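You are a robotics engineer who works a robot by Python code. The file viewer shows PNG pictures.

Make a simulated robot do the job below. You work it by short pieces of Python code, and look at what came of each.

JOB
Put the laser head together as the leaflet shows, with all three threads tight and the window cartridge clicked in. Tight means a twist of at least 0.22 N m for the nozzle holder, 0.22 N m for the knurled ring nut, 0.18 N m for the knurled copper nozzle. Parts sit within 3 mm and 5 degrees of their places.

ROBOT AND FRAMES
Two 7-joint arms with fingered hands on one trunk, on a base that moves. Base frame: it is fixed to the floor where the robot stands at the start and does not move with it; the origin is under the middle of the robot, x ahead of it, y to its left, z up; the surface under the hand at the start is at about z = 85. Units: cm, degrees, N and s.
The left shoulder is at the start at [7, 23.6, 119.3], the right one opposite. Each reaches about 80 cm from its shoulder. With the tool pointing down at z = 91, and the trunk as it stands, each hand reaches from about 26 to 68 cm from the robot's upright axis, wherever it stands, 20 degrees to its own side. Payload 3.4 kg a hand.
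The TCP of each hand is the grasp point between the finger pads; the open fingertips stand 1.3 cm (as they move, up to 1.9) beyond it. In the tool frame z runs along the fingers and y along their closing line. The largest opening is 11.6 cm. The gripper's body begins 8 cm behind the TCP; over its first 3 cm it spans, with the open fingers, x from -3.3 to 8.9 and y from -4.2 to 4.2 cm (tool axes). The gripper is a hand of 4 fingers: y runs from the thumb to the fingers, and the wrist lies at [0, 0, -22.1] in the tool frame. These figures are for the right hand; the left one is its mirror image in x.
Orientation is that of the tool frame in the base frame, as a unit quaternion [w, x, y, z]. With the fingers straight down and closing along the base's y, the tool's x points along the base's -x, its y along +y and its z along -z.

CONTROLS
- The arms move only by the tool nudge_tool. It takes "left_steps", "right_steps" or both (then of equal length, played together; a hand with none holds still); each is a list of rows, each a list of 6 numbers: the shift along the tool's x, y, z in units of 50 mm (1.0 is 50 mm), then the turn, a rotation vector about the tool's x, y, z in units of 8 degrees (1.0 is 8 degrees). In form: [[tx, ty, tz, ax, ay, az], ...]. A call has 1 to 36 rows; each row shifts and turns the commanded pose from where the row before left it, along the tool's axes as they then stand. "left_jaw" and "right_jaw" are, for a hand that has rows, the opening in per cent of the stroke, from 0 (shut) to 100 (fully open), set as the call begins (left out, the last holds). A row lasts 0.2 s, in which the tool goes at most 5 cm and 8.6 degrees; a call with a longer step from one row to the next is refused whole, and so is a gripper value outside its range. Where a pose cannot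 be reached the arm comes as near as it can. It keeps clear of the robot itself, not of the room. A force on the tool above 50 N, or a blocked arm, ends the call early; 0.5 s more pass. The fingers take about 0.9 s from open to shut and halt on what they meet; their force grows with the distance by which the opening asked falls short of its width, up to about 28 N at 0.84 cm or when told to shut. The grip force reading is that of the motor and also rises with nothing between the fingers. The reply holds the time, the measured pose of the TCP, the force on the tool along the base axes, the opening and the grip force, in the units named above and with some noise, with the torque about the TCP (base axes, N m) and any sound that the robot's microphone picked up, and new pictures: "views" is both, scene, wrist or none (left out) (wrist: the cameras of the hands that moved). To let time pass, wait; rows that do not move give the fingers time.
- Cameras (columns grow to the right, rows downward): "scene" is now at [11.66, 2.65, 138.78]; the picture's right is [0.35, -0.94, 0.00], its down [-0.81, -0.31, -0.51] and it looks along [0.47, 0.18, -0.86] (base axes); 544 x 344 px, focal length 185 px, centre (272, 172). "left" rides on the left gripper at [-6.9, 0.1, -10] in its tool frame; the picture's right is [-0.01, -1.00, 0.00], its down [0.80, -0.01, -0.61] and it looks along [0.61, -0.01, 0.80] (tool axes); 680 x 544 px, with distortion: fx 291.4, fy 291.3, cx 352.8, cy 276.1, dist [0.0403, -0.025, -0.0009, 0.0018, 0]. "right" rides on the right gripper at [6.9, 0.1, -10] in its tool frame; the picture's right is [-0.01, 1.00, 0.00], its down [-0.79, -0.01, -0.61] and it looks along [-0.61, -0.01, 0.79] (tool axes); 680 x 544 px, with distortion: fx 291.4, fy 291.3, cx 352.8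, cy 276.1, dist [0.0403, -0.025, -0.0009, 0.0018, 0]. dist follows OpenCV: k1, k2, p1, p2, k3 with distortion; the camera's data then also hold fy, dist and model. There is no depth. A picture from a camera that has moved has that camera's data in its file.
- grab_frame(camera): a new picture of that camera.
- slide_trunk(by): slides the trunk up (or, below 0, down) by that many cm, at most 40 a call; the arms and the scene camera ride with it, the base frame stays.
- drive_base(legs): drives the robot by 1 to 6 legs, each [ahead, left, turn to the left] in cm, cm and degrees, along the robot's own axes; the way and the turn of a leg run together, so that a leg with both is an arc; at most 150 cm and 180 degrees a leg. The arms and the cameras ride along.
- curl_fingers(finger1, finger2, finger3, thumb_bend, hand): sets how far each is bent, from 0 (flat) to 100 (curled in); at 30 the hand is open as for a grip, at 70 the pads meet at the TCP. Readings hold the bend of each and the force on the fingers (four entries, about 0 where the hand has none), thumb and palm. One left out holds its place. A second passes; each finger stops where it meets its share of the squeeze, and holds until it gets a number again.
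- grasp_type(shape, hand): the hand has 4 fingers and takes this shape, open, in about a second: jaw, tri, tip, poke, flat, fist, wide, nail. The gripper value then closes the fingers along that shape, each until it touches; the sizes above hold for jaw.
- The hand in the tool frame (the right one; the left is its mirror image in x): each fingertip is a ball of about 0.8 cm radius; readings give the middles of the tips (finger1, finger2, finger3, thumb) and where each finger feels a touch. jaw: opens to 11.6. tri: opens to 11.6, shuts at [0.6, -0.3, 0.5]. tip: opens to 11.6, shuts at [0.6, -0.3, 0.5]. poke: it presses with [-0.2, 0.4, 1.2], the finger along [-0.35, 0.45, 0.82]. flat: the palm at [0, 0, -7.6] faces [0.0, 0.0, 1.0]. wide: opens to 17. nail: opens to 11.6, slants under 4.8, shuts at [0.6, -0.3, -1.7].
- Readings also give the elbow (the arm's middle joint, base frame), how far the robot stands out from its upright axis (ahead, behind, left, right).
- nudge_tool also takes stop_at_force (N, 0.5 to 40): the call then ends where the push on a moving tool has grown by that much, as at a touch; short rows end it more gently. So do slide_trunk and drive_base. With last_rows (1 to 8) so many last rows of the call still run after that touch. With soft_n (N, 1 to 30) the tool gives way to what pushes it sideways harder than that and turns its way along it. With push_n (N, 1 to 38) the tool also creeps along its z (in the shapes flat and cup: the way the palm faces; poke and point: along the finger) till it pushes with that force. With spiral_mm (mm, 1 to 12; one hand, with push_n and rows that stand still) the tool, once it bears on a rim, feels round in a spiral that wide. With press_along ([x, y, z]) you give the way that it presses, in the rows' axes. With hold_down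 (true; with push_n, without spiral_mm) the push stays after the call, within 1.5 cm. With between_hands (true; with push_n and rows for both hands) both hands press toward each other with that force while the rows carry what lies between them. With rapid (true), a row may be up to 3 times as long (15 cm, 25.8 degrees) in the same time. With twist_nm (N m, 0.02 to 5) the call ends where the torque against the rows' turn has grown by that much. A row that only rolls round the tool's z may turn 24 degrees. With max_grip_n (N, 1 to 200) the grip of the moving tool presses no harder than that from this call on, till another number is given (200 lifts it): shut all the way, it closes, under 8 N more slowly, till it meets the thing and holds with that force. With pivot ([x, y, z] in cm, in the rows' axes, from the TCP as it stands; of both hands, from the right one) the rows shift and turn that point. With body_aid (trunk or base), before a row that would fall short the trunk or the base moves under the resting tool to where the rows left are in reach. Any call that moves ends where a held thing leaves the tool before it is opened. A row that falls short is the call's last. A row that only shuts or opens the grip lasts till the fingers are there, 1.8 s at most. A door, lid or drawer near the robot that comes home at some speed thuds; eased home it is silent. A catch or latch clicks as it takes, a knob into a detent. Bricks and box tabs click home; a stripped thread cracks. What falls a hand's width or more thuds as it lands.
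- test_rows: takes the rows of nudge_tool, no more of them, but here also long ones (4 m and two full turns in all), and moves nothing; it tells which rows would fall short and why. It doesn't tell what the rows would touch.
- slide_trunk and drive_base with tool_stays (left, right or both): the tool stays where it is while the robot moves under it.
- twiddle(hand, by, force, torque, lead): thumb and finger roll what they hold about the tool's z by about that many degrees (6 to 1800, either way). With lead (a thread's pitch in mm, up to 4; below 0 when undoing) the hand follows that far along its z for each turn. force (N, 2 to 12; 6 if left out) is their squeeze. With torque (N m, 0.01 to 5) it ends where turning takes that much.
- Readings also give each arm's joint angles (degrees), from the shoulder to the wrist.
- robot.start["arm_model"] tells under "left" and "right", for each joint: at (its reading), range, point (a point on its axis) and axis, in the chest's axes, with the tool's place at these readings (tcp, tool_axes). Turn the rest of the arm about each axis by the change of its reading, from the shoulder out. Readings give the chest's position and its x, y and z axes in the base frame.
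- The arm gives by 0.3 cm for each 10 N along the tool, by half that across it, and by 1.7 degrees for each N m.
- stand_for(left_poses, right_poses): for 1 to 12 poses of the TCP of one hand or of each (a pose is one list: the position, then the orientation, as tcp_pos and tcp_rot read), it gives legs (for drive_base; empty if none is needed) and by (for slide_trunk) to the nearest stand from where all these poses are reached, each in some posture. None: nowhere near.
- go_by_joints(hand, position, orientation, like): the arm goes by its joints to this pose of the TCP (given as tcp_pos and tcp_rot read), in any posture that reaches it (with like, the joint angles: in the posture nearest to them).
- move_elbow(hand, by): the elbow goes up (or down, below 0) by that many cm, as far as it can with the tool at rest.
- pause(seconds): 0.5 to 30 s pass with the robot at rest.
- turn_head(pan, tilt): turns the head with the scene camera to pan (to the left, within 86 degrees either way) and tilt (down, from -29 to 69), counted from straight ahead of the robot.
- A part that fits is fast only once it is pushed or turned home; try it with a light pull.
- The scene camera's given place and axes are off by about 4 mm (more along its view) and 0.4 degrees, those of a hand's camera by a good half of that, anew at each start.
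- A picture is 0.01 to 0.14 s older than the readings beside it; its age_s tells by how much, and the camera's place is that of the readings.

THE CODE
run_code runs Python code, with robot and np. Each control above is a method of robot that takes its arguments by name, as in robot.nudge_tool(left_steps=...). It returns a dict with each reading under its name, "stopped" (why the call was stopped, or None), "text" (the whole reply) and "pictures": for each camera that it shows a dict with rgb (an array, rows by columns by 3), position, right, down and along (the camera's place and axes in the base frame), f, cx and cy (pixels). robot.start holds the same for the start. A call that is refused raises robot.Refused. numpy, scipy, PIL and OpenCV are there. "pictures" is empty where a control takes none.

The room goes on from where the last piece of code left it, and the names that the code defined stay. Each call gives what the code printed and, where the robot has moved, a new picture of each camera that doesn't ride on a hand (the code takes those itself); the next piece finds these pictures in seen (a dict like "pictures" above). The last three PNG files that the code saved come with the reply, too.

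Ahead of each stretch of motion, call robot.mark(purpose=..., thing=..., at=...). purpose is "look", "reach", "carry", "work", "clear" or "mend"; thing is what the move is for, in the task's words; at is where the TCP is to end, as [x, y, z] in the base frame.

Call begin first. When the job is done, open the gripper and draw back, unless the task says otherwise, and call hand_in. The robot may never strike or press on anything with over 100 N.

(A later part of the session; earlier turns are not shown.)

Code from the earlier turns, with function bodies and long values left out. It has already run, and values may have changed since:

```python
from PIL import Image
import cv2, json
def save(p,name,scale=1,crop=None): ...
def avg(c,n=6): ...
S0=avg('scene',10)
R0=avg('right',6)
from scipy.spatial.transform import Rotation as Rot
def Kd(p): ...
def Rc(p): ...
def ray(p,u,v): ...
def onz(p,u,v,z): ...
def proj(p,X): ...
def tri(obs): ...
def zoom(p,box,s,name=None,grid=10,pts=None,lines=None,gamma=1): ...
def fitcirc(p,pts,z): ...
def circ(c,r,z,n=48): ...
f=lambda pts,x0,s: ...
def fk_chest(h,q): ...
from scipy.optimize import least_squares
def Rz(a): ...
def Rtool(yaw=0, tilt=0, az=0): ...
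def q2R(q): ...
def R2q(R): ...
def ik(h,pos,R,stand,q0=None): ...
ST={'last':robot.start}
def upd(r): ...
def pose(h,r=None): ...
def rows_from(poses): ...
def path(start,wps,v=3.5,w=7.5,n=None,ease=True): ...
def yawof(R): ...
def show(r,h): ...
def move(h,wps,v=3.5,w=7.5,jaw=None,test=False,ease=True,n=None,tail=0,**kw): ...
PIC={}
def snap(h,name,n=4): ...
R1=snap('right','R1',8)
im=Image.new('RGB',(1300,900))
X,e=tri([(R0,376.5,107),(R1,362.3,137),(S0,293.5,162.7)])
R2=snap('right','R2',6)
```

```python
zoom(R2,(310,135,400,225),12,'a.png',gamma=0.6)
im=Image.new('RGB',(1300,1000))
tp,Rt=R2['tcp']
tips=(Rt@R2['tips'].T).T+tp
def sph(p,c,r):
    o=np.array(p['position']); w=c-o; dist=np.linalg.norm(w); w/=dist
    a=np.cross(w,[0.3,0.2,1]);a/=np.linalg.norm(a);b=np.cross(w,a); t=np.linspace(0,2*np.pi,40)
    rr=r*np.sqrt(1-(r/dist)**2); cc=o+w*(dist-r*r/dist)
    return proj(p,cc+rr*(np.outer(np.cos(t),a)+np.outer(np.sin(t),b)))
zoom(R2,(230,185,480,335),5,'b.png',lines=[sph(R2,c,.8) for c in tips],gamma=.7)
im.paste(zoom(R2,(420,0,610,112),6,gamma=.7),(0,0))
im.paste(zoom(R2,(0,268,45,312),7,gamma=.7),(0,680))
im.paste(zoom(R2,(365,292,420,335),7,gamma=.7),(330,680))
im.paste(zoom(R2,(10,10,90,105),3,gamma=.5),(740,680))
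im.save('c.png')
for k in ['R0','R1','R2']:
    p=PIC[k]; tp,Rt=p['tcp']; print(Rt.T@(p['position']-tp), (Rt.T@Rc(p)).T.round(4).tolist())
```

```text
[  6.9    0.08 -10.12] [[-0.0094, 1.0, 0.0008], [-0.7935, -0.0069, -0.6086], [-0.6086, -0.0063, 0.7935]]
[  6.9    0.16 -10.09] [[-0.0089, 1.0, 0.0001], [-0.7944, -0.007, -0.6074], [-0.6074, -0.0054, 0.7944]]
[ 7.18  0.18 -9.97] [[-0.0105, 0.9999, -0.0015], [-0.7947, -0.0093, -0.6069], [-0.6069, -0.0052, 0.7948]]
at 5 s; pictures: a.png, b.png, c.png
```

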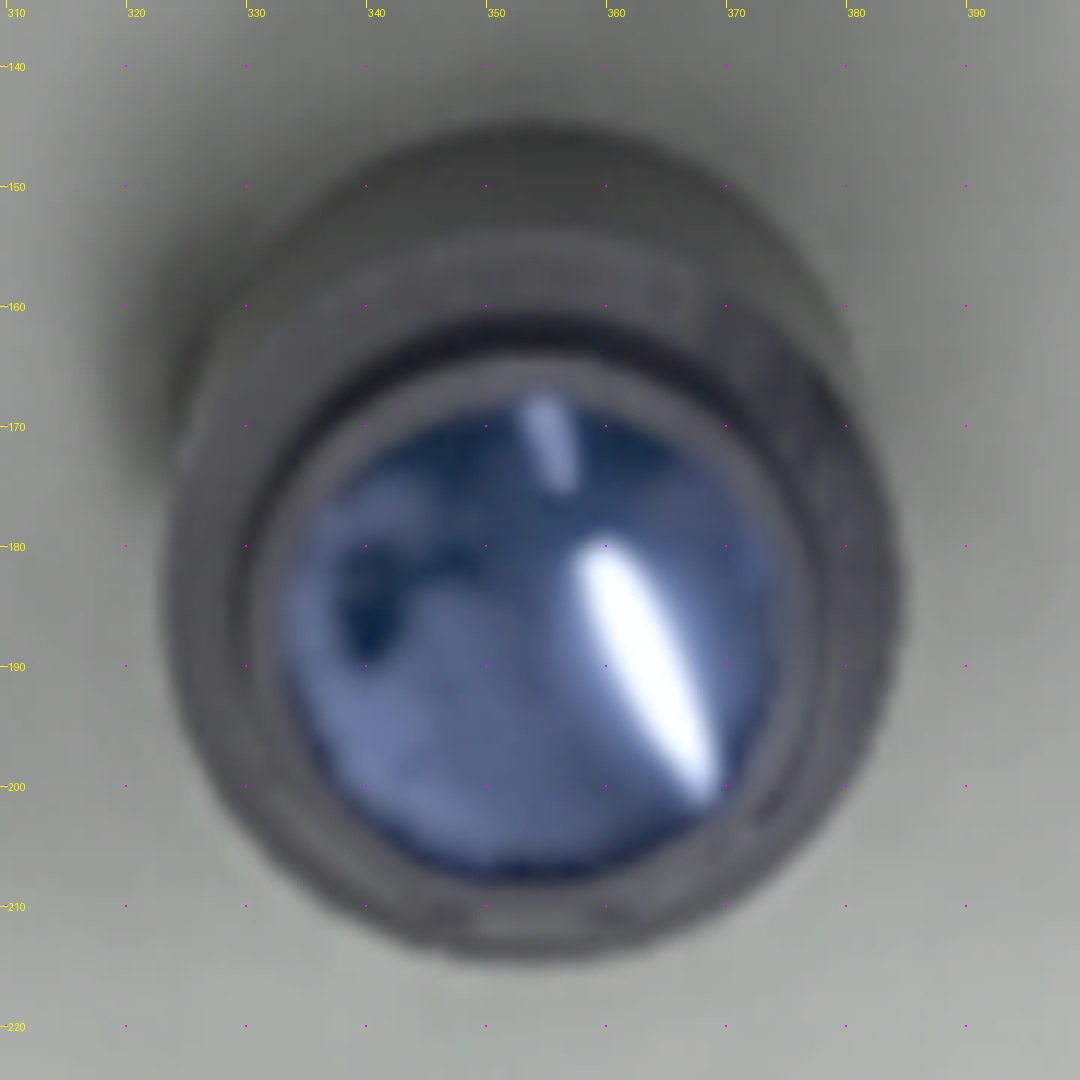

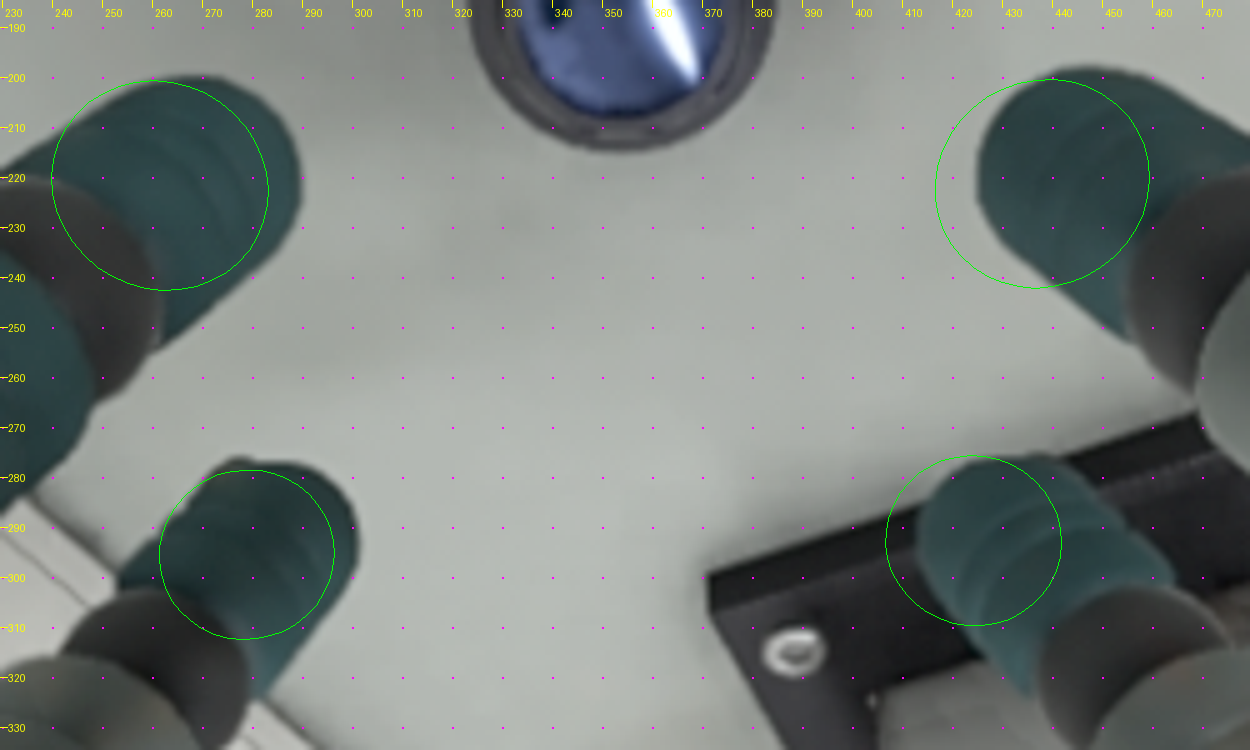

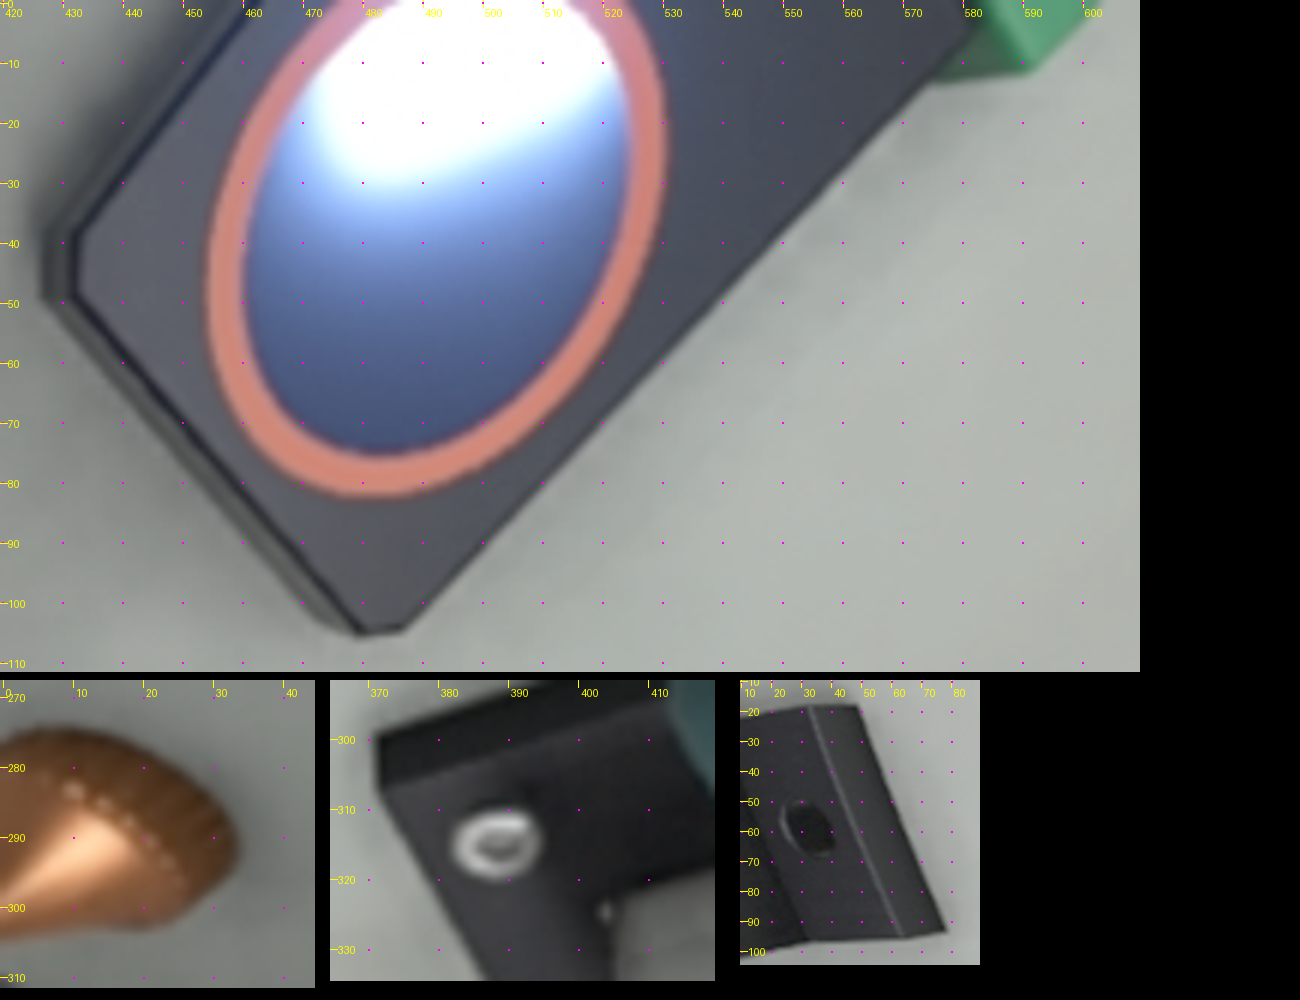

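```python
for i in range(8):
    r=robot.grab_frame(camera='right'); p=r['pictures']['right']
    print(p['position'],np.round(p['right'],4).tolist(),np.round(p['along'],4).tolist(),r.get('right_tcp_pos'),r.get('clock'))
print(r.keys())
print(R2['position'])
```

```text
[ 44.07   0.55 104.93] [-0.9648, 0.2628, -0.0029] [0.1615, 0.5844, -0.7953] None None
[ 44.07   0.55 104.93] [-0.9648, 0.2628, -0.0029] [0.1615, 0.5844, -0.7953] None None
[ 44.07   0.55 104.93] [-0.9648, 0.2628, -0.0029] [0.1615, 0.5844, -0.7953] None None
[ 44.07   0.55 104.93] [-0.9648, 0.2628, -0.0029] [0.1615, 0.5844, -0.7953] None None
[ 44.07   0.55 104.93] [-0.9648, 0.2628, -0.0029] [0.1615, 0.5844, -0.7953] None None
[ 44.07   0.55 104.93] [-0.9648, 0.2628, -0.0029] [0.1615, 0.5844, -0.7953] None None
[ 44.07   0.55 104.93] [-0.9648, 0.2628, -0.0029] [0.1615, 0.5844, -0.7953] None None
[ 44.07   0.55 104.93] [-0.9648, 0.2628, -0.0029] [0.1615, 0.5844, -0.7953] None None
dict_keys(['stopped', 'text', 'taken', 'pictures'])
[ 44.07   0.55 104.93]
at 5 s; pictures: none, as the robot has not moved
```

```python
print(robot.test_rows(right_steps=[[0]*6])['text'])
print(ST['last']['text'])
Mnom={}
p=R0; tp,Rt=R0['tcp']
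MR=np.array([[-0.0094,1,0.0003],[-0.7942,-0.0072,-0.6076],[-0.6076,-0.0057,0.7942]]).T
u,s,vt=np.linalg.svd(MR); MR=u@vt
Mnom['right']=(np.array([6.9,0.1,-10.03]),MR)
Mx=np.diag([-1,1,1.]); ML=Mx@MR@np.diag([-1,1,1.]); Mnom['left']=(np.array([-6.9,0.1,-10.03]),ML)
def tcp_from_cam(p):
    t,M=Mnom[p['hand']]; Rt=Rc(p)@M.T; return np.array(p['position'])-Rt@t,Rt
for k in ['L0','R0','R1','R2']:
    a,b=tcp_from_cam(PIC[k]); print(k,a,round(yawof(b),2),np.round(b[:,2],4).tolist(),PIC[k]['tcp'][0])
zoom(R0,(280,190,330,285),8,'a.png',gamma=.6)
zoom(R1,(105,135,235,240),8,'b.png',gamma=.6)
tp,Rt=tcp_from_cam(R1)
tips=(Rt@np.array([[1.9,6.6,.5],[-1.9,6.6,.5],[-1.9,-6.6,.5],[1.9,-6.6,.5]]).T).T+tp
im=Image.new('RGB',(1300,900))
im.paste(zoom(R1,(145,190,245,320),6,lines=[sph(R1,c,.8) for c in tips],gamma=.7),(0,0))
im.paste(zoom(R1,(475,190,575,320),6,lines=[sph(R1,c,.8) for c in tips],gamma=.7),(650,0))
im.save('c.png')
```

```text
every row is in reach
right fingertips at the last pose, as now bent (base frame): [[42.3, 6.4, 94.4], [43.3, 10.0, 94.4], [49.9, 8.3, 94.4], [48.9, 4.6, 94.5]]
clock: 5.1
left_tcp_pos: [34.43, 43.52, 114.41]
left_tcp_rot: [0.0, 0.0, 1.0, -0.001]
left_ft_force: [0.0, 0.1, 0.1]
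left_moment: [-0.01, 0.01, -0.03]
left_finger_gap: 11.58
left_grip_force: 0.0
left_shape: jaw
left_bend: [30.0, 30.0, 30.0, 30.0]
left_finger forces: [0.0, 0.0, 0.0, 0.1, 0.1, 0.0]
left_fingertips: [[-1.88, 6.58, 0.45], [1.92, 6.57, 0.51], [1.84, -6.58, 0.54], [-1.93, -6.63, 0.51]]
left_joint angles: [24.9, 115.8, -8.1, 110.2, -61.4, 98.2, -75.1]
left_elbow: [4.84, 48.47, 130.7]
right_tcp_pos: [46.1, 7.43, 94.95]
right_tcp_rot: [0.001, -0.611, 0.791, -0.002]
right_ft_force: [-0.5, -0.3, -0.8]
right_moment: [0.02, -0.03, 0.01]
right_finger_gap: 5.15
right_grip_force: 0.0
right_shape: jaw
right_bend: [52.0, 52.0, 52.0, 52.0]
right_finger forces: [0.0, 0.0, 0.0, 0.0, 0.0, 0.1]
right_fingertips: [[1.87, 3.46, 0.45], [-1.85, 3.46, 0.51], [-1.9, -3.39, 0.46], [1.97, -3.4, 0.38]]
right_joint angles: [99.6, -1.1, -105.9, 74.2, -76.4, 77.4, 87.2]
right_elbow: [34.19, -20.38, 123.15]
right joints allow a turn about the tool's z of: [90.0, -260.0]
trunk travel left (down, up): [-70.0, 24.0]
robot x, y, heading: [0.38, -0.12, -0.1]
stands out: [53.0, 26.3, 55.6, 29.2]
chest position: [0.25, 0.17, 119.38]
chest axes: [[1.0, 0.0, -0.0023], [0.0, 1.0, -0.0019], [0.0023, 0.0019, 1.0]]
head pan, tilt: [20.7, 59.3]
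L0 [ 34.59  43.55 114.49] 0.11 [0.0016, 0.0004, -1.0] [ 34.45  43.56 114.39]
R0 [ 47.28   4.03 120.24] -0.0 [-0.0008, -0.0006, -1.0] [ 47.27   4.06 120.15]
R1 [ 46.39   6.27 111.19] 44.84 [0.0004, -0.0019, -1.0] [ 46.44   6.22 111.14]
R2 [45.94  7.18 94.89] 75.3 [0.0021, -0.0023, -1.0] [46.1   7.43 94.95]
at 5 s; pictures: scene, a.png, b.png, c.png
```

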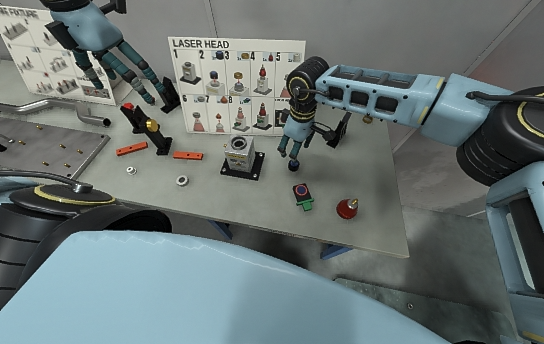

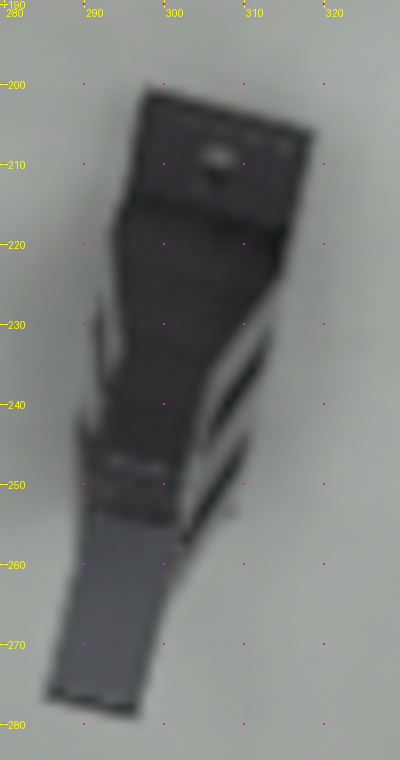

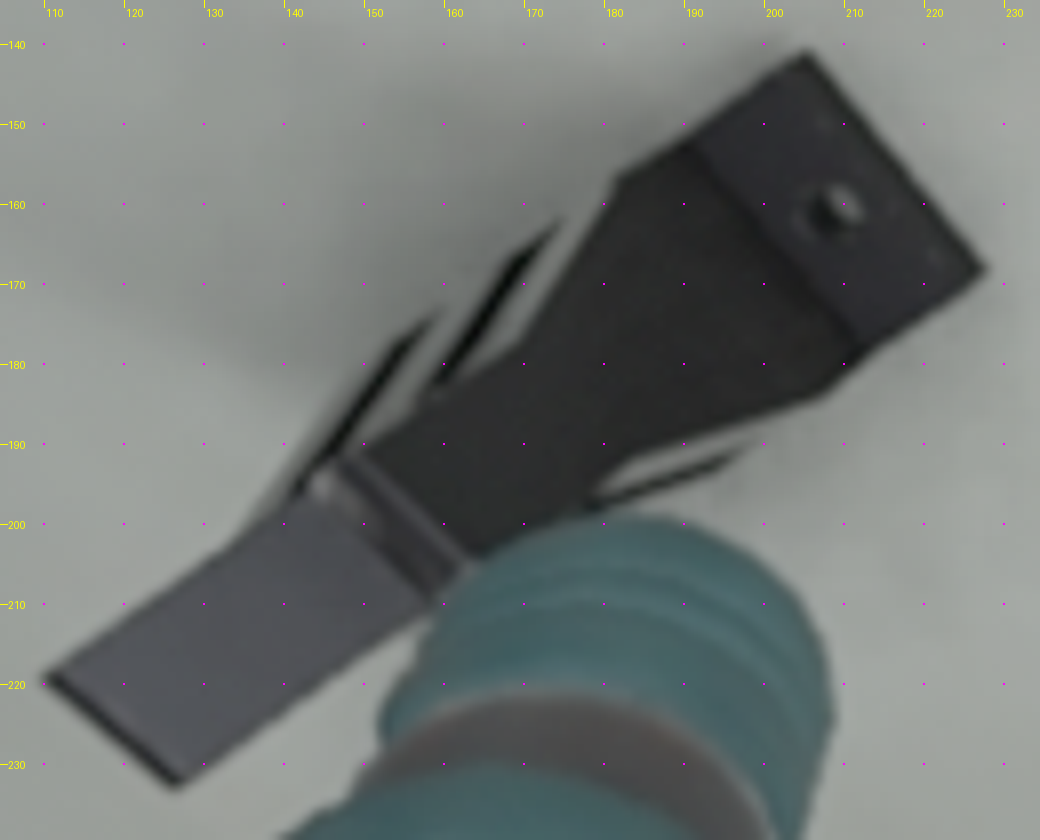

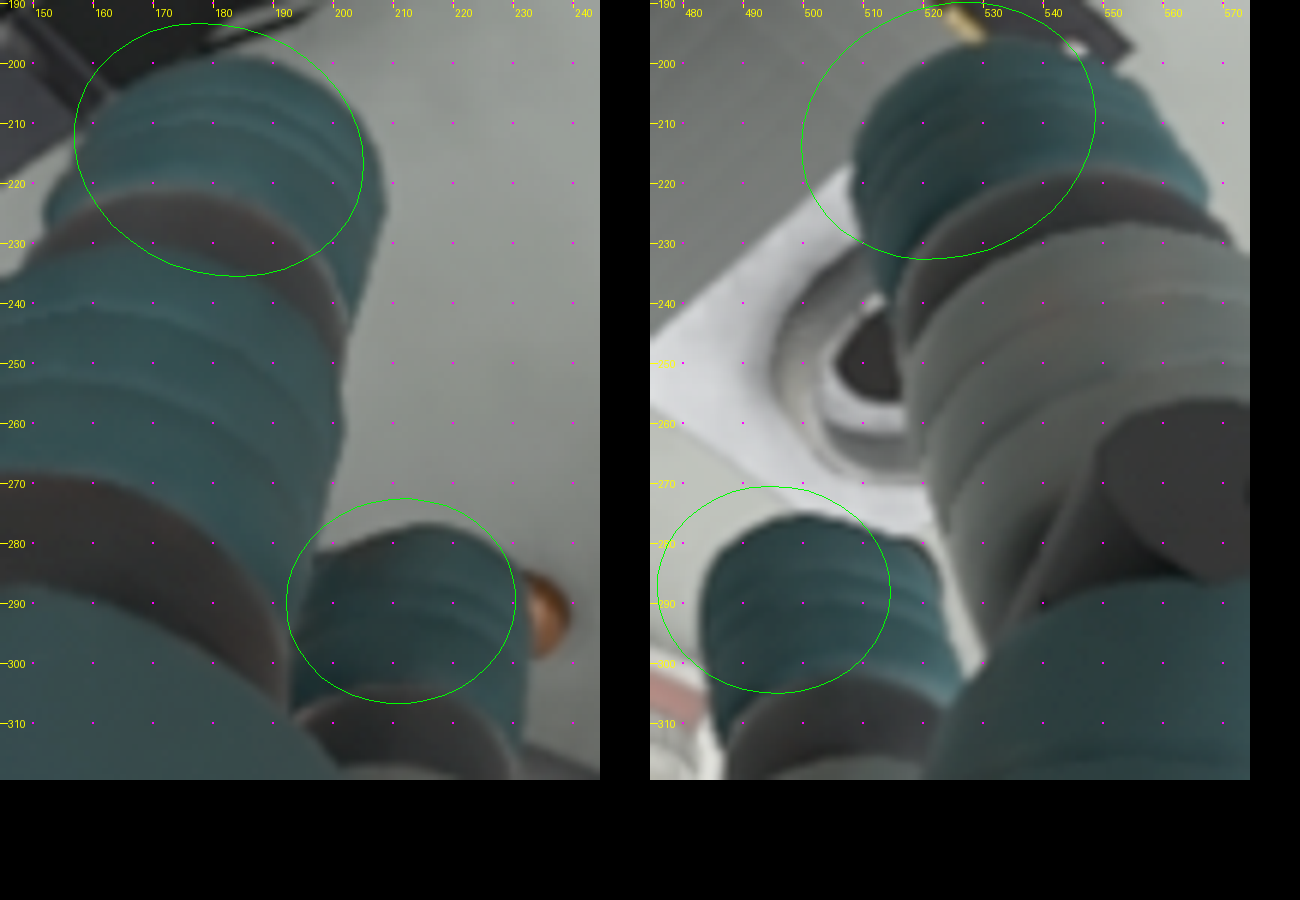

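```python
S0['hand']='scene'; PIC['S0']=S0
def basepose(p):
    if p['hand']=='scene': return np.array(p['position'],float),Rc(p)
    a,Ra=tcp_from_cam(p); b,Rb=p['tcp']
    return (a+b)/2, Rot.from_matrix([Ra,Rb]).mean().as_matrix()
def campose(p,mount,dp):
    t,R=basepose(p)
    t=t+dp[:3]; R=Rot.from_rotvec(np.radians(dp[3:])).as_matrix()@R
    if p['hand']=='scene': tm,M=np.zeros(3),np.eye(3)
    else: tm,M=Mnom[p['hand']]
    return t+R@(tm+mount[:3]), R@Rot.from_rotvec(np.radians(mount[3:])).as_matrix()@M
def norm_px(p,uv):
    K,d=Kd(p); n=cv2.undistortPointsIter(np.array(uv,float).reshape(-1,1,2),K,d,None,None,(3,50,1e-9))[:,0]
    return np.c_[n,np.ones(len(n))]
PT={}   # point name -> list of (pic,u,v)
CI=[]   # (pic, centre name, z name, r name, pixels)
TIPOBS={'right':[([1.9,0,.47],357.5,220.5,.7,2.5),([-1.9,0,.47],357.3,292.7,.7,2.5)],'left':[]}
VAL={}; PRI={}
def addpt(n,*o): PT.setdefault(n,[]).extend(o)
MOUNT={h:np.zeros(6) for h in ['right','left','scene']}; DP={}
SIG={}
def BA(verbose=True,only=None):
    pics=sorted({o[0] for v in PT.values() for o in v}|{c[0] for c in CI})
    for n,v in PT.items():
        if n not in VAL: VAL[n]=tri([(PIC[a],u,w) for a,u,w in v])[0]
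    names=list(PT.keys())
    for c in CI:
        for n in c[1:4]:
            if n not in names: names.append(n)
    idx={};x0=[]
    def add(k,v): v=np.atleast_1d(np.array(v,float)); idx[k]=slice(len(x0),len(x0)+len(v)); x0.extend(v)
    for h in MOUNT: add('M'+h,MOUNT[h])
    for k in pics: add('P'+k,DP.get(k,np.zeros(6)))
    for n in names: add(n,VAL[n])
    NP={(n,i):norm_px(PIC[o[0]],[o[1:3]])[0] for n,v in PT.items() for i,o in enumerate(v)}
    NC=[norm_px(PIC[c[0]],c[4]) for c in CI]
    BP={k:basepose(PIC[k]) for k in pics}
    def cams(x):
        out={}
        for k in pics:
            p=PIC[k]; t,R=BP[k]; dp=x[idx['P'+k]]; m=x[idx['M'+p['hand']]]
            R=cv2.Rodrigues(np.radians(dp[3:]))[0]@R
            tm,M=Mnom.get(p['hand'],(np.zeros(3),np.eye(3)))
            out[k]=(t+dp[:3]+R@(tm+m[:3]),R@cv2.Rodrigues(np.radians(m[3:]))[0]@M)
        return out
    def res(x,lab=False):
        r=[];L=[]; cm=cams(x)
        for h in MOUNT:
            r.append(x[idx['M'+h]]/([.3,.3,.5,.35,.35,.35] if h=='scene' else [.2,.2,.25,.22,.22,.22])); L.append('M'+h)
        for k in pics: r.append(x[idx['P'+k]]/SIG.get(k,[.07,.07,.07,.08,.08,.08])); L.append('P'+k)
        for n,v in PT.items():
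            for i,o in enumerate(v):
                t,R=cm[o[0]]; c=(x[idx[n]]-t)@R
                r.append((c[:2]/c[2]-NP[n,i][:2])*PIC[o[0]]['f']/.6); L.append(n+'@'+o[0])
        for c,nn in zip(CI,NC):
            t,R=cm[c[0]]; w=nn@R.T; s=(x[idx[c[2]]][0]-t[2])/w[:,2]; X=t+w*s[:,None]
            dv=X[:,:2]-x[idx[c[1]]][:2]; dist=np.linalg.norm(dv,axis=1); u=dv/dist[:,None]
            Q=np.c_[x[idx[c[1]]][:2]+u*x[idx[c[3]]][0],X[:,2]]; cq=(Q-t)@R; pq=cq[:,:2]/cq[:,2:]
            ct=(Q+1e-3*np.c_[-u[:,1],u[:,0],np.zeros(len(u))]-t)@R; tg=ct[:,:2]/ct[:,2:]-pq; tg/=np.linalg.norm(tg,axis=1)[:,None]
            e=nn[:,:2]-pq
            r.append((e[:,0]*tg[:,1]-e[:,1]*tg[:,0])*PIC[c[0]]['f']/.6); L.append(c[3]+'/'+c[2]+'@'+c[0])
        for h in ['right','left']:
            tm,M=Mnom[h]; m=x[idx['M'+h]]; R=cv2.Rodrigues(np.radians(m[3:]))[0]@M
            for X,u,v,su,sv in TIPOBS[h]:
                c=(np.array(X)-tm-m[:3])@R; n=norm_px(R0,[[u,v]])[0]
                r.append((c[:2]/c[2]-n[:2])*291.4/[su,sv]); L.append('tip'+h)
        for n,(v,s) in PRI.items():
            if n in idx: r.append((x[idx[n]]-v)/s); L.append('pri'+n)
        return (r,L) if lab else np.concatenate(r)
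    s=least_squares(res,np.array(x0),loss='soft_l1',f_scale=2.,max_nfev=25)
    x=s.x; cov=np.linalg.pinv(s.jac.T@s.jac); sd=np.sqrt(np.diag(cov))
    for h in MOUNT: MOUNT[h]=x[idx['M'+h]]
    for k in pics: DP[k]=x[idx['P'+k]]
    for n in names: VAL[n]=x[idx[n]]
    if verbose:
        for h in MOUNT: print('mount',h,MOUNT[h],sd[idx['M'+h]])
        for k in pics:
            if only is None or k in only: print('dp',k,DP[k])
        for n in names:
            if only is None or any(n.startswith(o) for o in only): print(n,VAL[n],'+-',sd[idx[n]])
        r,L=res(x,True)
        for a,l in zip(r,L):
            if np.abs(a).max()>2.2: print('  big',l,a)
def cal(k):
    p=dict(PIC[k]); t,R=campose(PIC[k],MOUNT[p['hand']],DP.get(k,np.zeros(6)))
    p['position']=t; p['right'],p['down'],p['along']=R.T; return p
addpt('nr',('R0',532.8,16.5),('L0',640.3,100.5),('S0',246.5,154.3))
addpt('fr',('R0',520.2,106.3),('S0',253.3,136.3),('R1',467.8,252.5))
addpt('fl',('R0',594.5,92),('L0',576.5,8.5))
addpt('nl',('R0',616,3.5),('L0',554.3,113.8),('S0',224.3,151))
addpt('s_nr',('R0',476.5,17.5),('S0',254.7,175),('R1',485.2,148.5))
addpt('s_fr',('R0',470.3,105.5),('S0',260.3,154.2),('R1',429,208.7),('R2',388.3,315))
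addpt('s_nl',('R0',575.5,-1),('L0',489.5,111),('S0',223.7,169.2))
addpt('plate_fr_b',('R0',457.3,115.3),('R1',414,206.5),('R2',370.7,299.3))
addpt('br_a',('R0',297.7,200),('R1',205.5,140.3),('R2',48.3,17.5))
addpt('br_b',('R0',319.3,206),('R1',228.3,168),('R2',78.7,93))
addpt('br_c',('R0',284.7,277),('R1',109.3,219.2))
addpt('br_d',('R0',297,279.5),('R1',126.3,233.5))
addpt('nut_top',('L0',387,181.6),('S0',181.3,179.4),('R1',645.6,214.5))
addpt('cer_top',('L0',252.2,200.6),('S0',129.2,168.7))
addpt('leaf_br',('R0',390,201),('S0',297,136))
addpt('ring_mid',('R0',260.2,293.7),('S0',367.3,118.7),('R1',58,200.5))
def px(pts,x0,y0,s,ox=0,oy=0): return [(x0+(a-ox)/s-.5,y0+(b-oy)/s-.5) for a,b in pts]
VAL.update(lens=[46.1,7.4],lens_z0=[85.],lens_z1=[87.],lens_z2=[87.6],lens_r=[1.85],lens_r2=[1.5],win=[37.8,2.5],win_z=[86.],win_r=[1.7])
CI.append(('R2','lens','lens_z0','lens_r',px([(535,120),(400,152),(680,160),(790,255),(280,245)],310,135,12)))
CI.append(('R2','lens','lens_z1','lens_r',px([(535,226),(158,600),(908,600),(535,968),(270,862),(795,865)],310,135,12)))
CI.append(('R2','lens','lens_z1','lens_r2',px([(535,310),(350,375),(715,375)],310,135,12)))
CI.append(('R2','lens','lens_z2','lens_r2',px([(535,357),(535,935),(330,440),(735,440)],310,135,12)))
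CI.append(('R1','lens','lens_z0','lens_r',px([(205,70),(130,92),(280,95)],340,105,9)))
CI.append(('R1','lens','lens_z1','lens_r',px([(205,453),(44,280),(368,280),(90,402),(320,402)],340,105,9)))
CI.append(('R0','lens','lens_z0','lens_r',px([(1088,530),(1040,546)],285,0,6,540)))
CI.append(('R0','lens','lens_z1','lens_r',px([(1090,748),(1182,645),(1002,640)],285,0,6,540)))
CI.append(('R2','win','win_z','win_r',px([(206,290),(380,497),(667,140),(560,395),(260,90),(250,430),(638,10)],420,0,6)))
CI.append(('R1','win','win_z','win_r',px([(617,570),(945,545),(770,776),(660,720),(890,700),(655,425),(915,425)],355,0,8,500,420)))
CI.append(('R0','win','win_z','win_r',px([(748,130),(940,135),(845,7),(845,263)],285,0,6,540)))
BA()
```

```text
mount right [-0.01 -0.22  0.29 -0.    0.11  0.03] [0.1  0.04 0.15 0.14 0.15 0.17]
mount left [ 0.04 -0.07 -0.04  0.02  0.03 -0.03] [0.14 0.19 0.19 0.21 0.19 0.19]
mount scene [ 0.13  0.11 -0.47  0.02  0.64  0.04] [0.24 0.24 0.31 0.23 0.22 0.25]
dp L0 [-0.01 -0.01  0.   -0.    0.    0.  ]
dp R0 [ 0.01  0.01  0.02  0.03  0.01 -0.01]
dp R1 [ 0.03 -0.01 -0.03 -0.02 -0.03  0.03]
dp R2 [-0.03  0.02  0.   -0.    0.01 -0.03]
dp S0 [-0.01 -0.01  0.   -0.02 -0.01 -0.01]
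nr [38.22 19.52 95.94] +- [0.09 0.12 0.23]
fr [45.01 20.52 96.17] +- [0.09 0.19 0.31]
fl [43.92 27.52 95.94] +- [0.1  0.14 0.23]
nl [37.17 26.38 95.99] +- [0.1  0.14 0.22]
s_nr [37.64 17.6  86.48] +- [0.09 0.17 0.39]
s_fr [46.16 18.99 86.36] +- [0.08 0.15 0.25]
s_nl [36.03 28.03 86.42] +- [0.11 0.16 0.29]
plate_fr_b [47.46 17.98 85.03] +- [0.09 0.17 0.29]
br_a [59.08 -5.11 85.04] +- [0.21 0.13 0.34]
br_b [60.1  -1.74 84.94] +- [0.23 0.11 0.35]
br_c [66.15 -6.23 96.15] +- [0.61 0.23 0.68]
br_d [66.77 -4.59 95.99] +- [0.61 0.19 0.67]
nut_top [27.87 38.94 86.49] +- [0.15 0.21 0.28]
cer_top [25.17 57.08 86.63] +- [0.23 0.36 0.46]
leaf_br [58.87  9.57 86.22] +- [0.37 0.17 0.77]
ring_mid [ 77.56 -14.6   86.46] +- [0.95 0.43 0.95]
lens [46.03  6.88] +- [0.07 0.1 ]
lens_z0 [85.25] +- [0.3]
lens_r [1.91] +- [0.02]
lens_z1 [87.06] +- [0.26]
lens_r2 [1.48] +- [0.02]
lens_z2 [87.68] +- [0.25]
win [37.84  1.92] +- [0.08 0.09]
win_z [86.32] +- [0.23]
win_r [1.78] +- [0.02]
at 5 s; pictures: none, as the robot has not moved
```

```python
PRI['lens_z0']=(85.,.1)
PRI['plate_fr_b']=(np.array([47.4,18,85.]),np.array([9,9,.1]))
PRI['br_a']=(np.array([59,-5,85.]),np.array([9,9,.1]))
BA(only=['lens','nr','fr','fl','nl','ring','R2'])
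EST={}
def tcp_ba(k):
    t,R=basepose(PIC[k]); dp=DP.get(k,np.zeros(6)); return t+dp[:3],Rot.from_rotvec(np.radians(dp[3:])).as_matrix()@R
EST['right']=tcp_ba('R2'); EST['left']=tcp_ba('L0')
def blend(a,b,k):
    return a[0]+k*(b[0]-a[0]), a[1]@Rot.from_rotvec(k*Rot.from_matrix(a[1].T@b[1]).as_rotvec()).as_matrix()
def integ(P,rows):
    p,R=P
    for r in rows: p=p+R@np.array(r[:3])*5; R=R@Rot.from_rotvec(np.radians(np.array(r[3:])*8)).as_matrix()
    return p,R
def run(h,rows,jaw=None,quiet=False,**kw):
    if jaw is not None: kw[h+'_jaw']=jaw
    pred=integ(EST[h],rows)
    r=upd(robot.nudge_tool(**{h+'_steps':rows},**kw)); m=pose(h)
    free=r['stopped'] is None and not any(k in kw for k in ['push_n','soft_n','pivot','body_aid']) and np.linalg.norm(pred[0]-m[0])<.45
    EST[h]=blend(pred,m,.3) if free else m
    if not quiet: show(r,h); print('   est',EST[h][0],'pred',pred[0])
    return r
def move(h,wps,v=3.5,w=7.5,jaw=None,test=False,ease=True,n=None,tail=0,**kw):
    rows=path(EST[h],wps,v,w,n,ease)+[[0]*6]*tail
    if test:
        t=robot.test_rows(**{h+'_steps':rows}); print(len(rows),t['text']); return t
    return run(h,rows,jaw,**kw)
def resync():
    for h in ['left','right']: EST[h]=pose(h)
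L=VAL['lens']
robot.mark(purpose="reach",thing="lens",at=[float(L[0]),float(L[1]),87.05])
r=move('right',[([L[0],L[1],90.5],Rtool(75)),([L[0],L[1],87.05],Rtool(75))],v=2.5)
R3=snap('right','R3'); save(R3,'a.png',1.5)
```

```text
mount right [-0.02 -0.22  0.32 -0.02  0.13  0.03] [0.09 0.04 0.12 0.14 0.14 0.17]
mount left [ 0.04 -0.06 -0.02  0.02  0.03 -0.02] [0.14 0.18 0.19 0.21 0.19 0.19]
mount scene [ 0.13  0.11 -0.45  0.01  0.63  0.04] [0.24 0.24 0.3  0.23 0.22 0.25]
dp R2 [-0.02  0.01 -0.01 -0.    0.01 -0.02]
nr [38.22 19.52 95.92] +- [0.09 0.12 0.22]
fr [45.01 20.54 96.13] +- [0.09 0.18 0.29]
fl [43.92 27.53 95.91] +- [0.1  0.14 0.22]
nl [37.17 26.39 95.96] +- [0.1  0.14 0.21]
ring_mid [ 77.54 -14.58  86.43] +- [0.95 0.43 0.94]
lens [46.05  6.91] +- [0.07 0.08]
lens_z0 [85.03] +- [0.09]
lens_r [1.91] +- [0.02]
lens_z1 [86.91] +- [0.14]
lens_r2 [1.49] +- [0.02]
lens_z2 [87.53] +- [0.13]
t 6.7 stopped: None | pos [46.11  7.02 86.93] yaw 74.7 z [-0.006, 0.001, -1.0] F [0.6, -0.5, 0.0] M [0.02, 0.01, 0.03] gap 5.2 grip 0.0
   tips [[1.87, 3.46, 0.45], [-1.85, 3.46, 0.51], [-1.9, -3.39, 0.46], [1.97, -3.4, 0.38]] ff [0.0, 0.0, 0.1, 0.1, 0.1, 0.0] q [91.4, -2.6, -111.2, 71.0, -81.2, 70.3, 86.9]
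    right joints allow a turn about the tool's z of : [90.0, -250.0]
   est [46.07  6.95 87.01] pred [46.05  6.91 87.05]
at 7 s; pictures: scene, a.png
```

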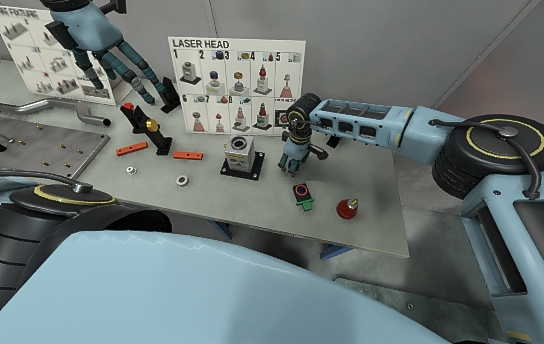

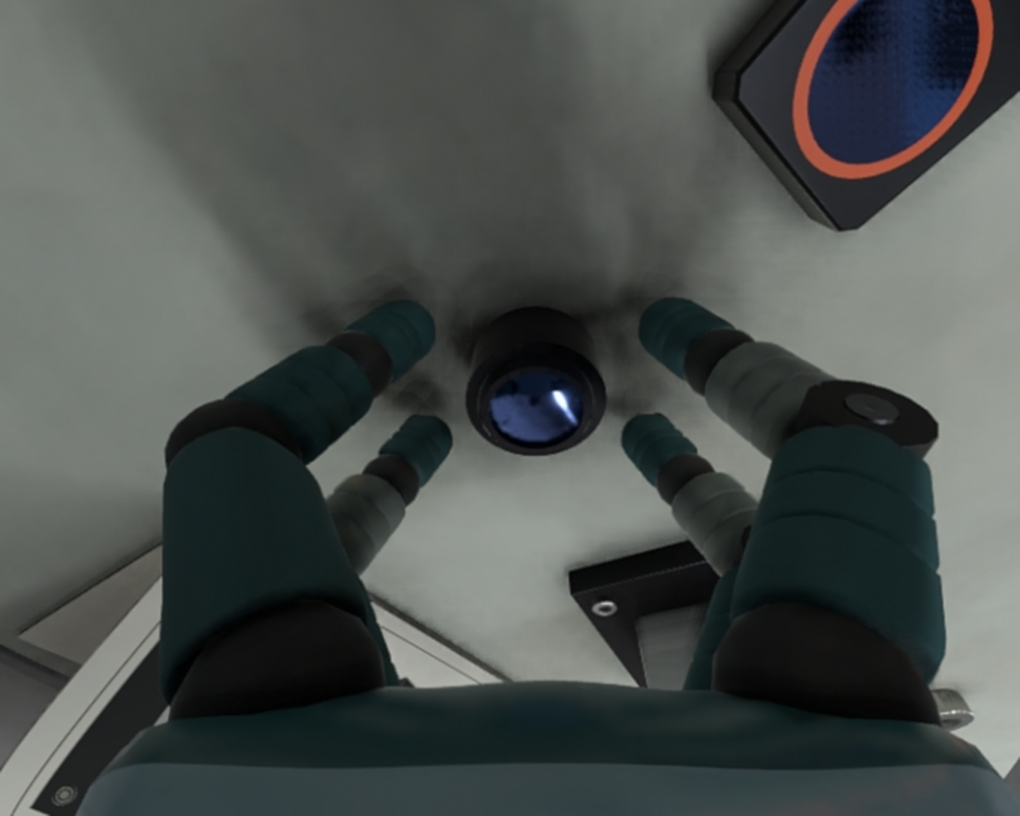

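```python
r=run('right',[[0]*6],jaw=0,max_grip_n=12)
print(r['text'])
R4=snap('right','R4')
im=Image.new('RGB',(1000,1300))
im.paste(zoom(R3,(270,185,450,315),5,gamma=.55),(0,0))
im.paste(zoom(R4,(270,185,450,315),5,gamma=.55),(0,650))
im.save('a.png')
```

```text
t 8.8 stopped: None | pos [46.04  6.91 86.88] yaw 74.7 z [-0.006, 0.001, -1.0] F [-1.0, 0.4, 0.4] M [-0.03, 0.06, 0.02] gap 1.92 grip 12.2
   tips [[1.87, 1.46, 0.44], [-1.97, 1.53, 0.35], [-1.92, -1.62, 0.45], [1.92, -1.59, 0.28]] ff [10.9, 9.0, 10.8, 0.0, 8.4, 0.0] q [91.4, -2.6, -111.2, 70.9, -81.2, 70.2, 86.8]
    left_mean force : [0.12, -0.18, -0.03]
    right_mean force : [-0.06, -0.11, 0.01]
    right_touch : [[1.53, 1.06, 0.37], [-1.45, 1.12, 0.42], [-1.43, -1.16, 0.41], [1.5, -1.21, 0.27]]
    right joints allow a turn about the tool's z of : [90.0, -250.0]
   est [46.06  6.93 86.97] pred [46.07  6.95 87.01]
clock: 8.8
left_tcp_pos: [34.44, 43.51, 114.4]
left_tcp_rot: [0.0, 0.0, 1.0, -0.001]
left_ft_force: [-0.4, -0.3, 0.1]
left_mean force: [0.12, -0.18, -0.03]
left_moment: [0.01, -0.02, 0.0]
left_finger_gap: 11.58
left_grip_force: 0.0
left_shape: jaw
left_bend: [30.0, 30.0, 30.0, 30.0]
left_finger forces: [0.1, 0.0, 0.0, 0.1, 0.0, 0.1]
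left_fingertips: [[-1.88, 6.58, 0.45], [1.92, 6.57, 0.51], [1.84, -6.58, 0.54], [-1.93, -6.63, 0.51]]
left_joint angles: [24.9, 115.8, -8.1, 110.2, -61.4, 98.3, -75.1]
left_elbow: [4.84, 48.47, 130.7]
right_tcp_pos: [46.04, 6.91, 86.88]
right_tcp_rot: [-0.002, -0.607, 0.795, 0.002]
right_ft_force: [-1.0, 0.4, 0.4]
right_mean force: [-0.06, -0.11, 0.01]
right_moment: [-0.03, 0.06, 0.02]
right_finger_gap: 1.92
right_grip_force: 12.2
right_shape: jaw
right_bend: [65.0, 66.0, 65.0, 63.0]
right_finger forces: [10.9, 9.0, 10.8, 0.0, 8.4, 0.0]
right_fingertips: [[1.87, 1.46, 0.44], [-1.97, 1.53, 0.35], [-1.92, -1.62, 0.45], [1.92, -1.59, 0.28]]
right_touch: [[1.53, 1.06, 0.37], [-1.45, 1.12, 0.42], [-1.43, -1.16, 0.41], [1.5, -1.21, 0.27]]
right_joint angles: [91.4, -2.6, -111.2, 70.9, -81.2, 70.2, 86.8]
right_elbow: [33.86, -19.52, 118.79]
right joints allow a turn about the tool's z of: [90.0, -250.0]
trunk travel left (down, up): [-70.0, 24.0]
robot x, y, heading: [0.38, -0.12, -0.1]
stands out: [52.2, 26.3, 55.6, 29.3]
chest position: [0.26, 0.17, 119.38]
chest axes: [[1.0, 0.0, -0.0024], [0.0, 1.0, -0.0018], [0.0024, 0.0018, 1.0]]
head pan, tilt: [20.7, 59.3]
at 9 s; pictures: scene, a.png
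```

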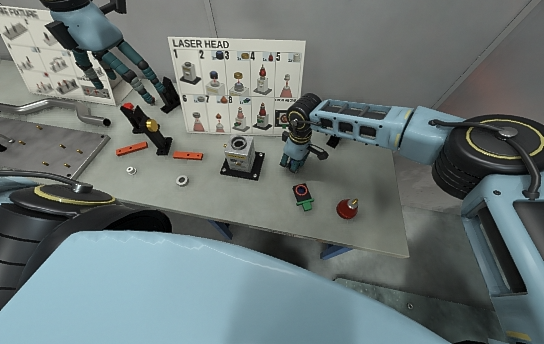

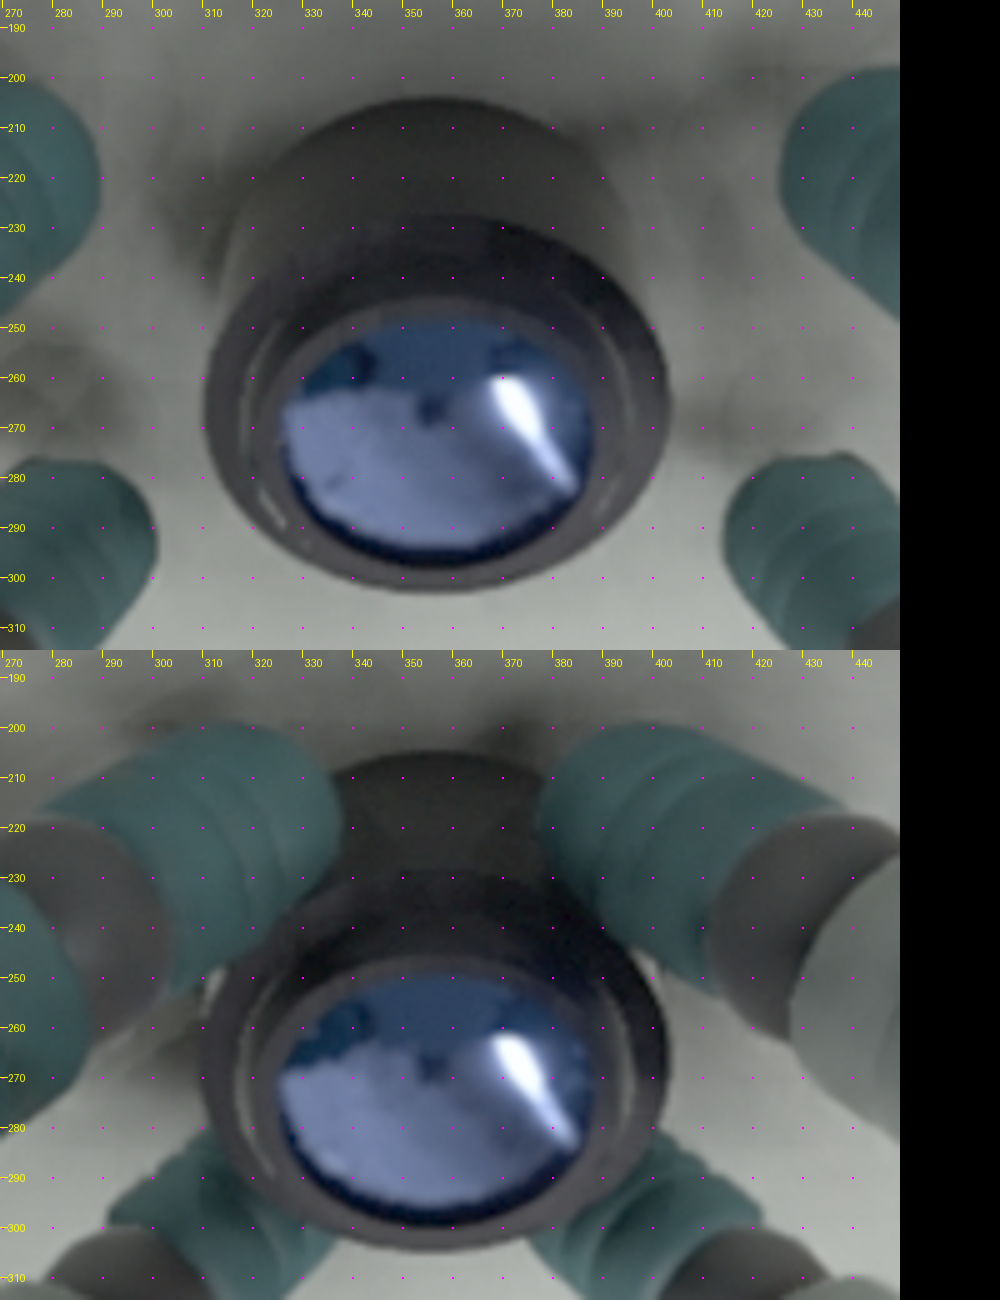

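```python
CI.append(('R3','lens','lens_z0','lens_r',px([(435,96),(320,132),(550,132),(262,190),(605,190)],270,185,5)))
CI.append(('R3','lens','lens_z1','lens_r',px([(435,213),(202,400),(673,400),(435,594),(280,541),(600,535)],270,185,5)))
CI.append(('R3','lens','lens_z2','lens_r2',px([(435,296),(240,440),(634,440)],270,185,5)))
BA(only=['lens','R3'])
t,R=tcp_ba('R3'); print('lens in tool',R.T@(np.r_[VAL['lens'],86.6]-t), t)
robot.mark(purpose="carry",thing="lens",at=[41.1,23.5,98.3])
r=move('right',[([46.05,6.9,91],None),([42.5,4.3,107],Rtool(60))])
```

```text
mount right [ 0.01 -0.22  0.32 -0.03  0.06  0.03] [0.09 0.04 0.11 0.13 0.12 0.17]
mount left [ 0.04 -0.06 -0.03  0.02  0.02 -0.03] [0.13 0.18 0.19 0.21 0.18 0.19]
mount scene [ 0.12  0.1  -0.44  0.02  0.62  0.05] [0.24 0.24 0.29 0.23 0.22 0.25]
dp R3 [-0.02 -0.04 -0.01 -0.01 -0.   -0.  ]
lens [46.06  6.93] +- [0.05 0.08]
lens_z0 [85.03] +- [0.09]
lens_r [1.9] +- [0.02]
lens_z1 [86.99] +- [0.09]
lens_r2 [1.51] +- [0.02]
lens_z2 [87.57] +- [0.1]
  big lens_r/lens_z0@R3 [-1.58  0.24  0.3   1.72  2.25]
lens in tool [-0.05 -0.03  0.31] [46.02  6.88 86.91]
t 10.9 stopped: None | pos [ 42.53   4.09 107.01] yaw 60.0 z [0.007, 0.004, -1.0] F [0.1, 0.3, -1.2] M [-0.01, -0.03, 0.02] gap 1.92 grip 11.6
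   tips [[1.87, 1.46, 0.44], [-1.91, 1.38, 0.47], [-1.92, -1.62, 0.45], [1.84, -1.52, 0.27]] ff [12.1, 9.6, 11.9, 0.1, 9.7, 0.0] q [113.5, 8.8, -98.5, 87.3, -66.8, 86.2, 106.2]
    right_touch : [[1.52, 1.19, 0.38], [-1.5, 1.12, 0.42], [-1.41, -1.31, 0.33], [1.53, -1.15, 0.34]]
    right joints allow a turn about the tool's z of : [70.0, -280.0]
   est [ 42.51   4.24 107.  ] pred [ 42.5   4.3 107. ]
at 11 s; pictures: scene
```

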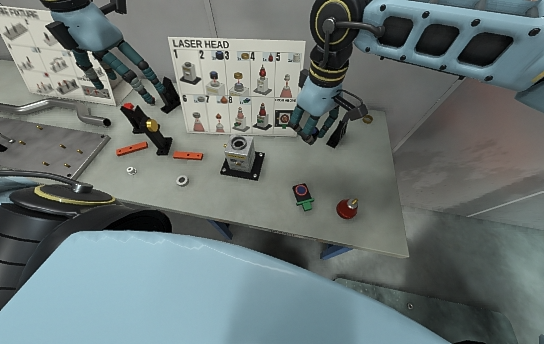

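```python
if ST['last']['stopped'] is None and ST['last']['right_grip_force']>5 and ST['last']['right_finger_gap']>1.5:
    r=upd(robot.drive_base(legs=[[6.5,-1.5,28]])); resync(); print(r['text'])
    R5=snap('right','R5'); save(R5,'a.png',1.6)
```

```text
clock: 13.5
left_tcp_pos: [16.58, 54.74, 114.38]
left_tcp_rot: [0.001, -0.243, 0.97, -0.001]
left_ft_force: [0.2, -0.1, -1.1]
left_moment: [0.01, -0.02, 0.01]
left_finger_gap: 11.58
left_grip_force: 0.1
left_shape: jaw
left_bend: [30.0, 30.0, 30.0, 30.0]
left_finger forces: [0.1, 0.0, 0.1, 0.0, 0.0, 0.0]
left_fingertips: [[-1.88, 6.58, 0.45], [1.92, 6.57, 0.51], [1.84, -6.58, 0.54], [-1.93, -6.63, 0.51]]
left_joint angles: [24.8, 115.8, -8.2, 110.1, -61.5, 98.2, -75.2]
left_elbow: [-12.18, 45.03, 130.93]
right_tcp_pos: [42.09, 23.82, 107.07]
right_tcp_rot: [0.001, -0.695, 0.719, 0.002]
right_ft_force: [-0.2, 0.0, -0.3]
right_moment: [-0.05, 0.03, 0.01]
right_finger_gap: 1.94
right_grip_force: 11.6
right_shape: jaw
right_bend: [65.0, 66.0, 65.0, 63.0]
right_finger forces: [12.1, 9.7, 12.4, 0.0, 10.3, 0.0]
right_fingertips: [[1.87, 1.46, 0.44], [-1.91, 1.38, 0.47], [-1.92, -1.62, 0.45], [1.84, -1.52, 0.27]]
right_touch: [[1.54, 1.14, 0.47], [-1.37, 1.12, 0.43], [-1.49, -1.33, 0.41], [1.43, -1.31, 0.24]]
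right_joint angles: [113.5, 8.6, -98.6, 87.0, -66.6, 86.4, 106.0]
right_elbow: [46.83, -6.44, 129.99]
trunk travel left (down, up): [-70.0, 24.0]
robot x, y, heading: [6.34, -0.13, 27.9]
stands out: [48.8, 26.3, 55.6, 30.7]
chest position: [6.62, 0.47, 119.28]
chest axes: [[0.8832, 0.4689, -0.0022], [-0.4689, 0.8832, -0.0016], [0.0012, 0.0024, 1.0]]
head pan, tilt: [20.7, 59.3]
at 14 s; pictures: scene, a.png
```

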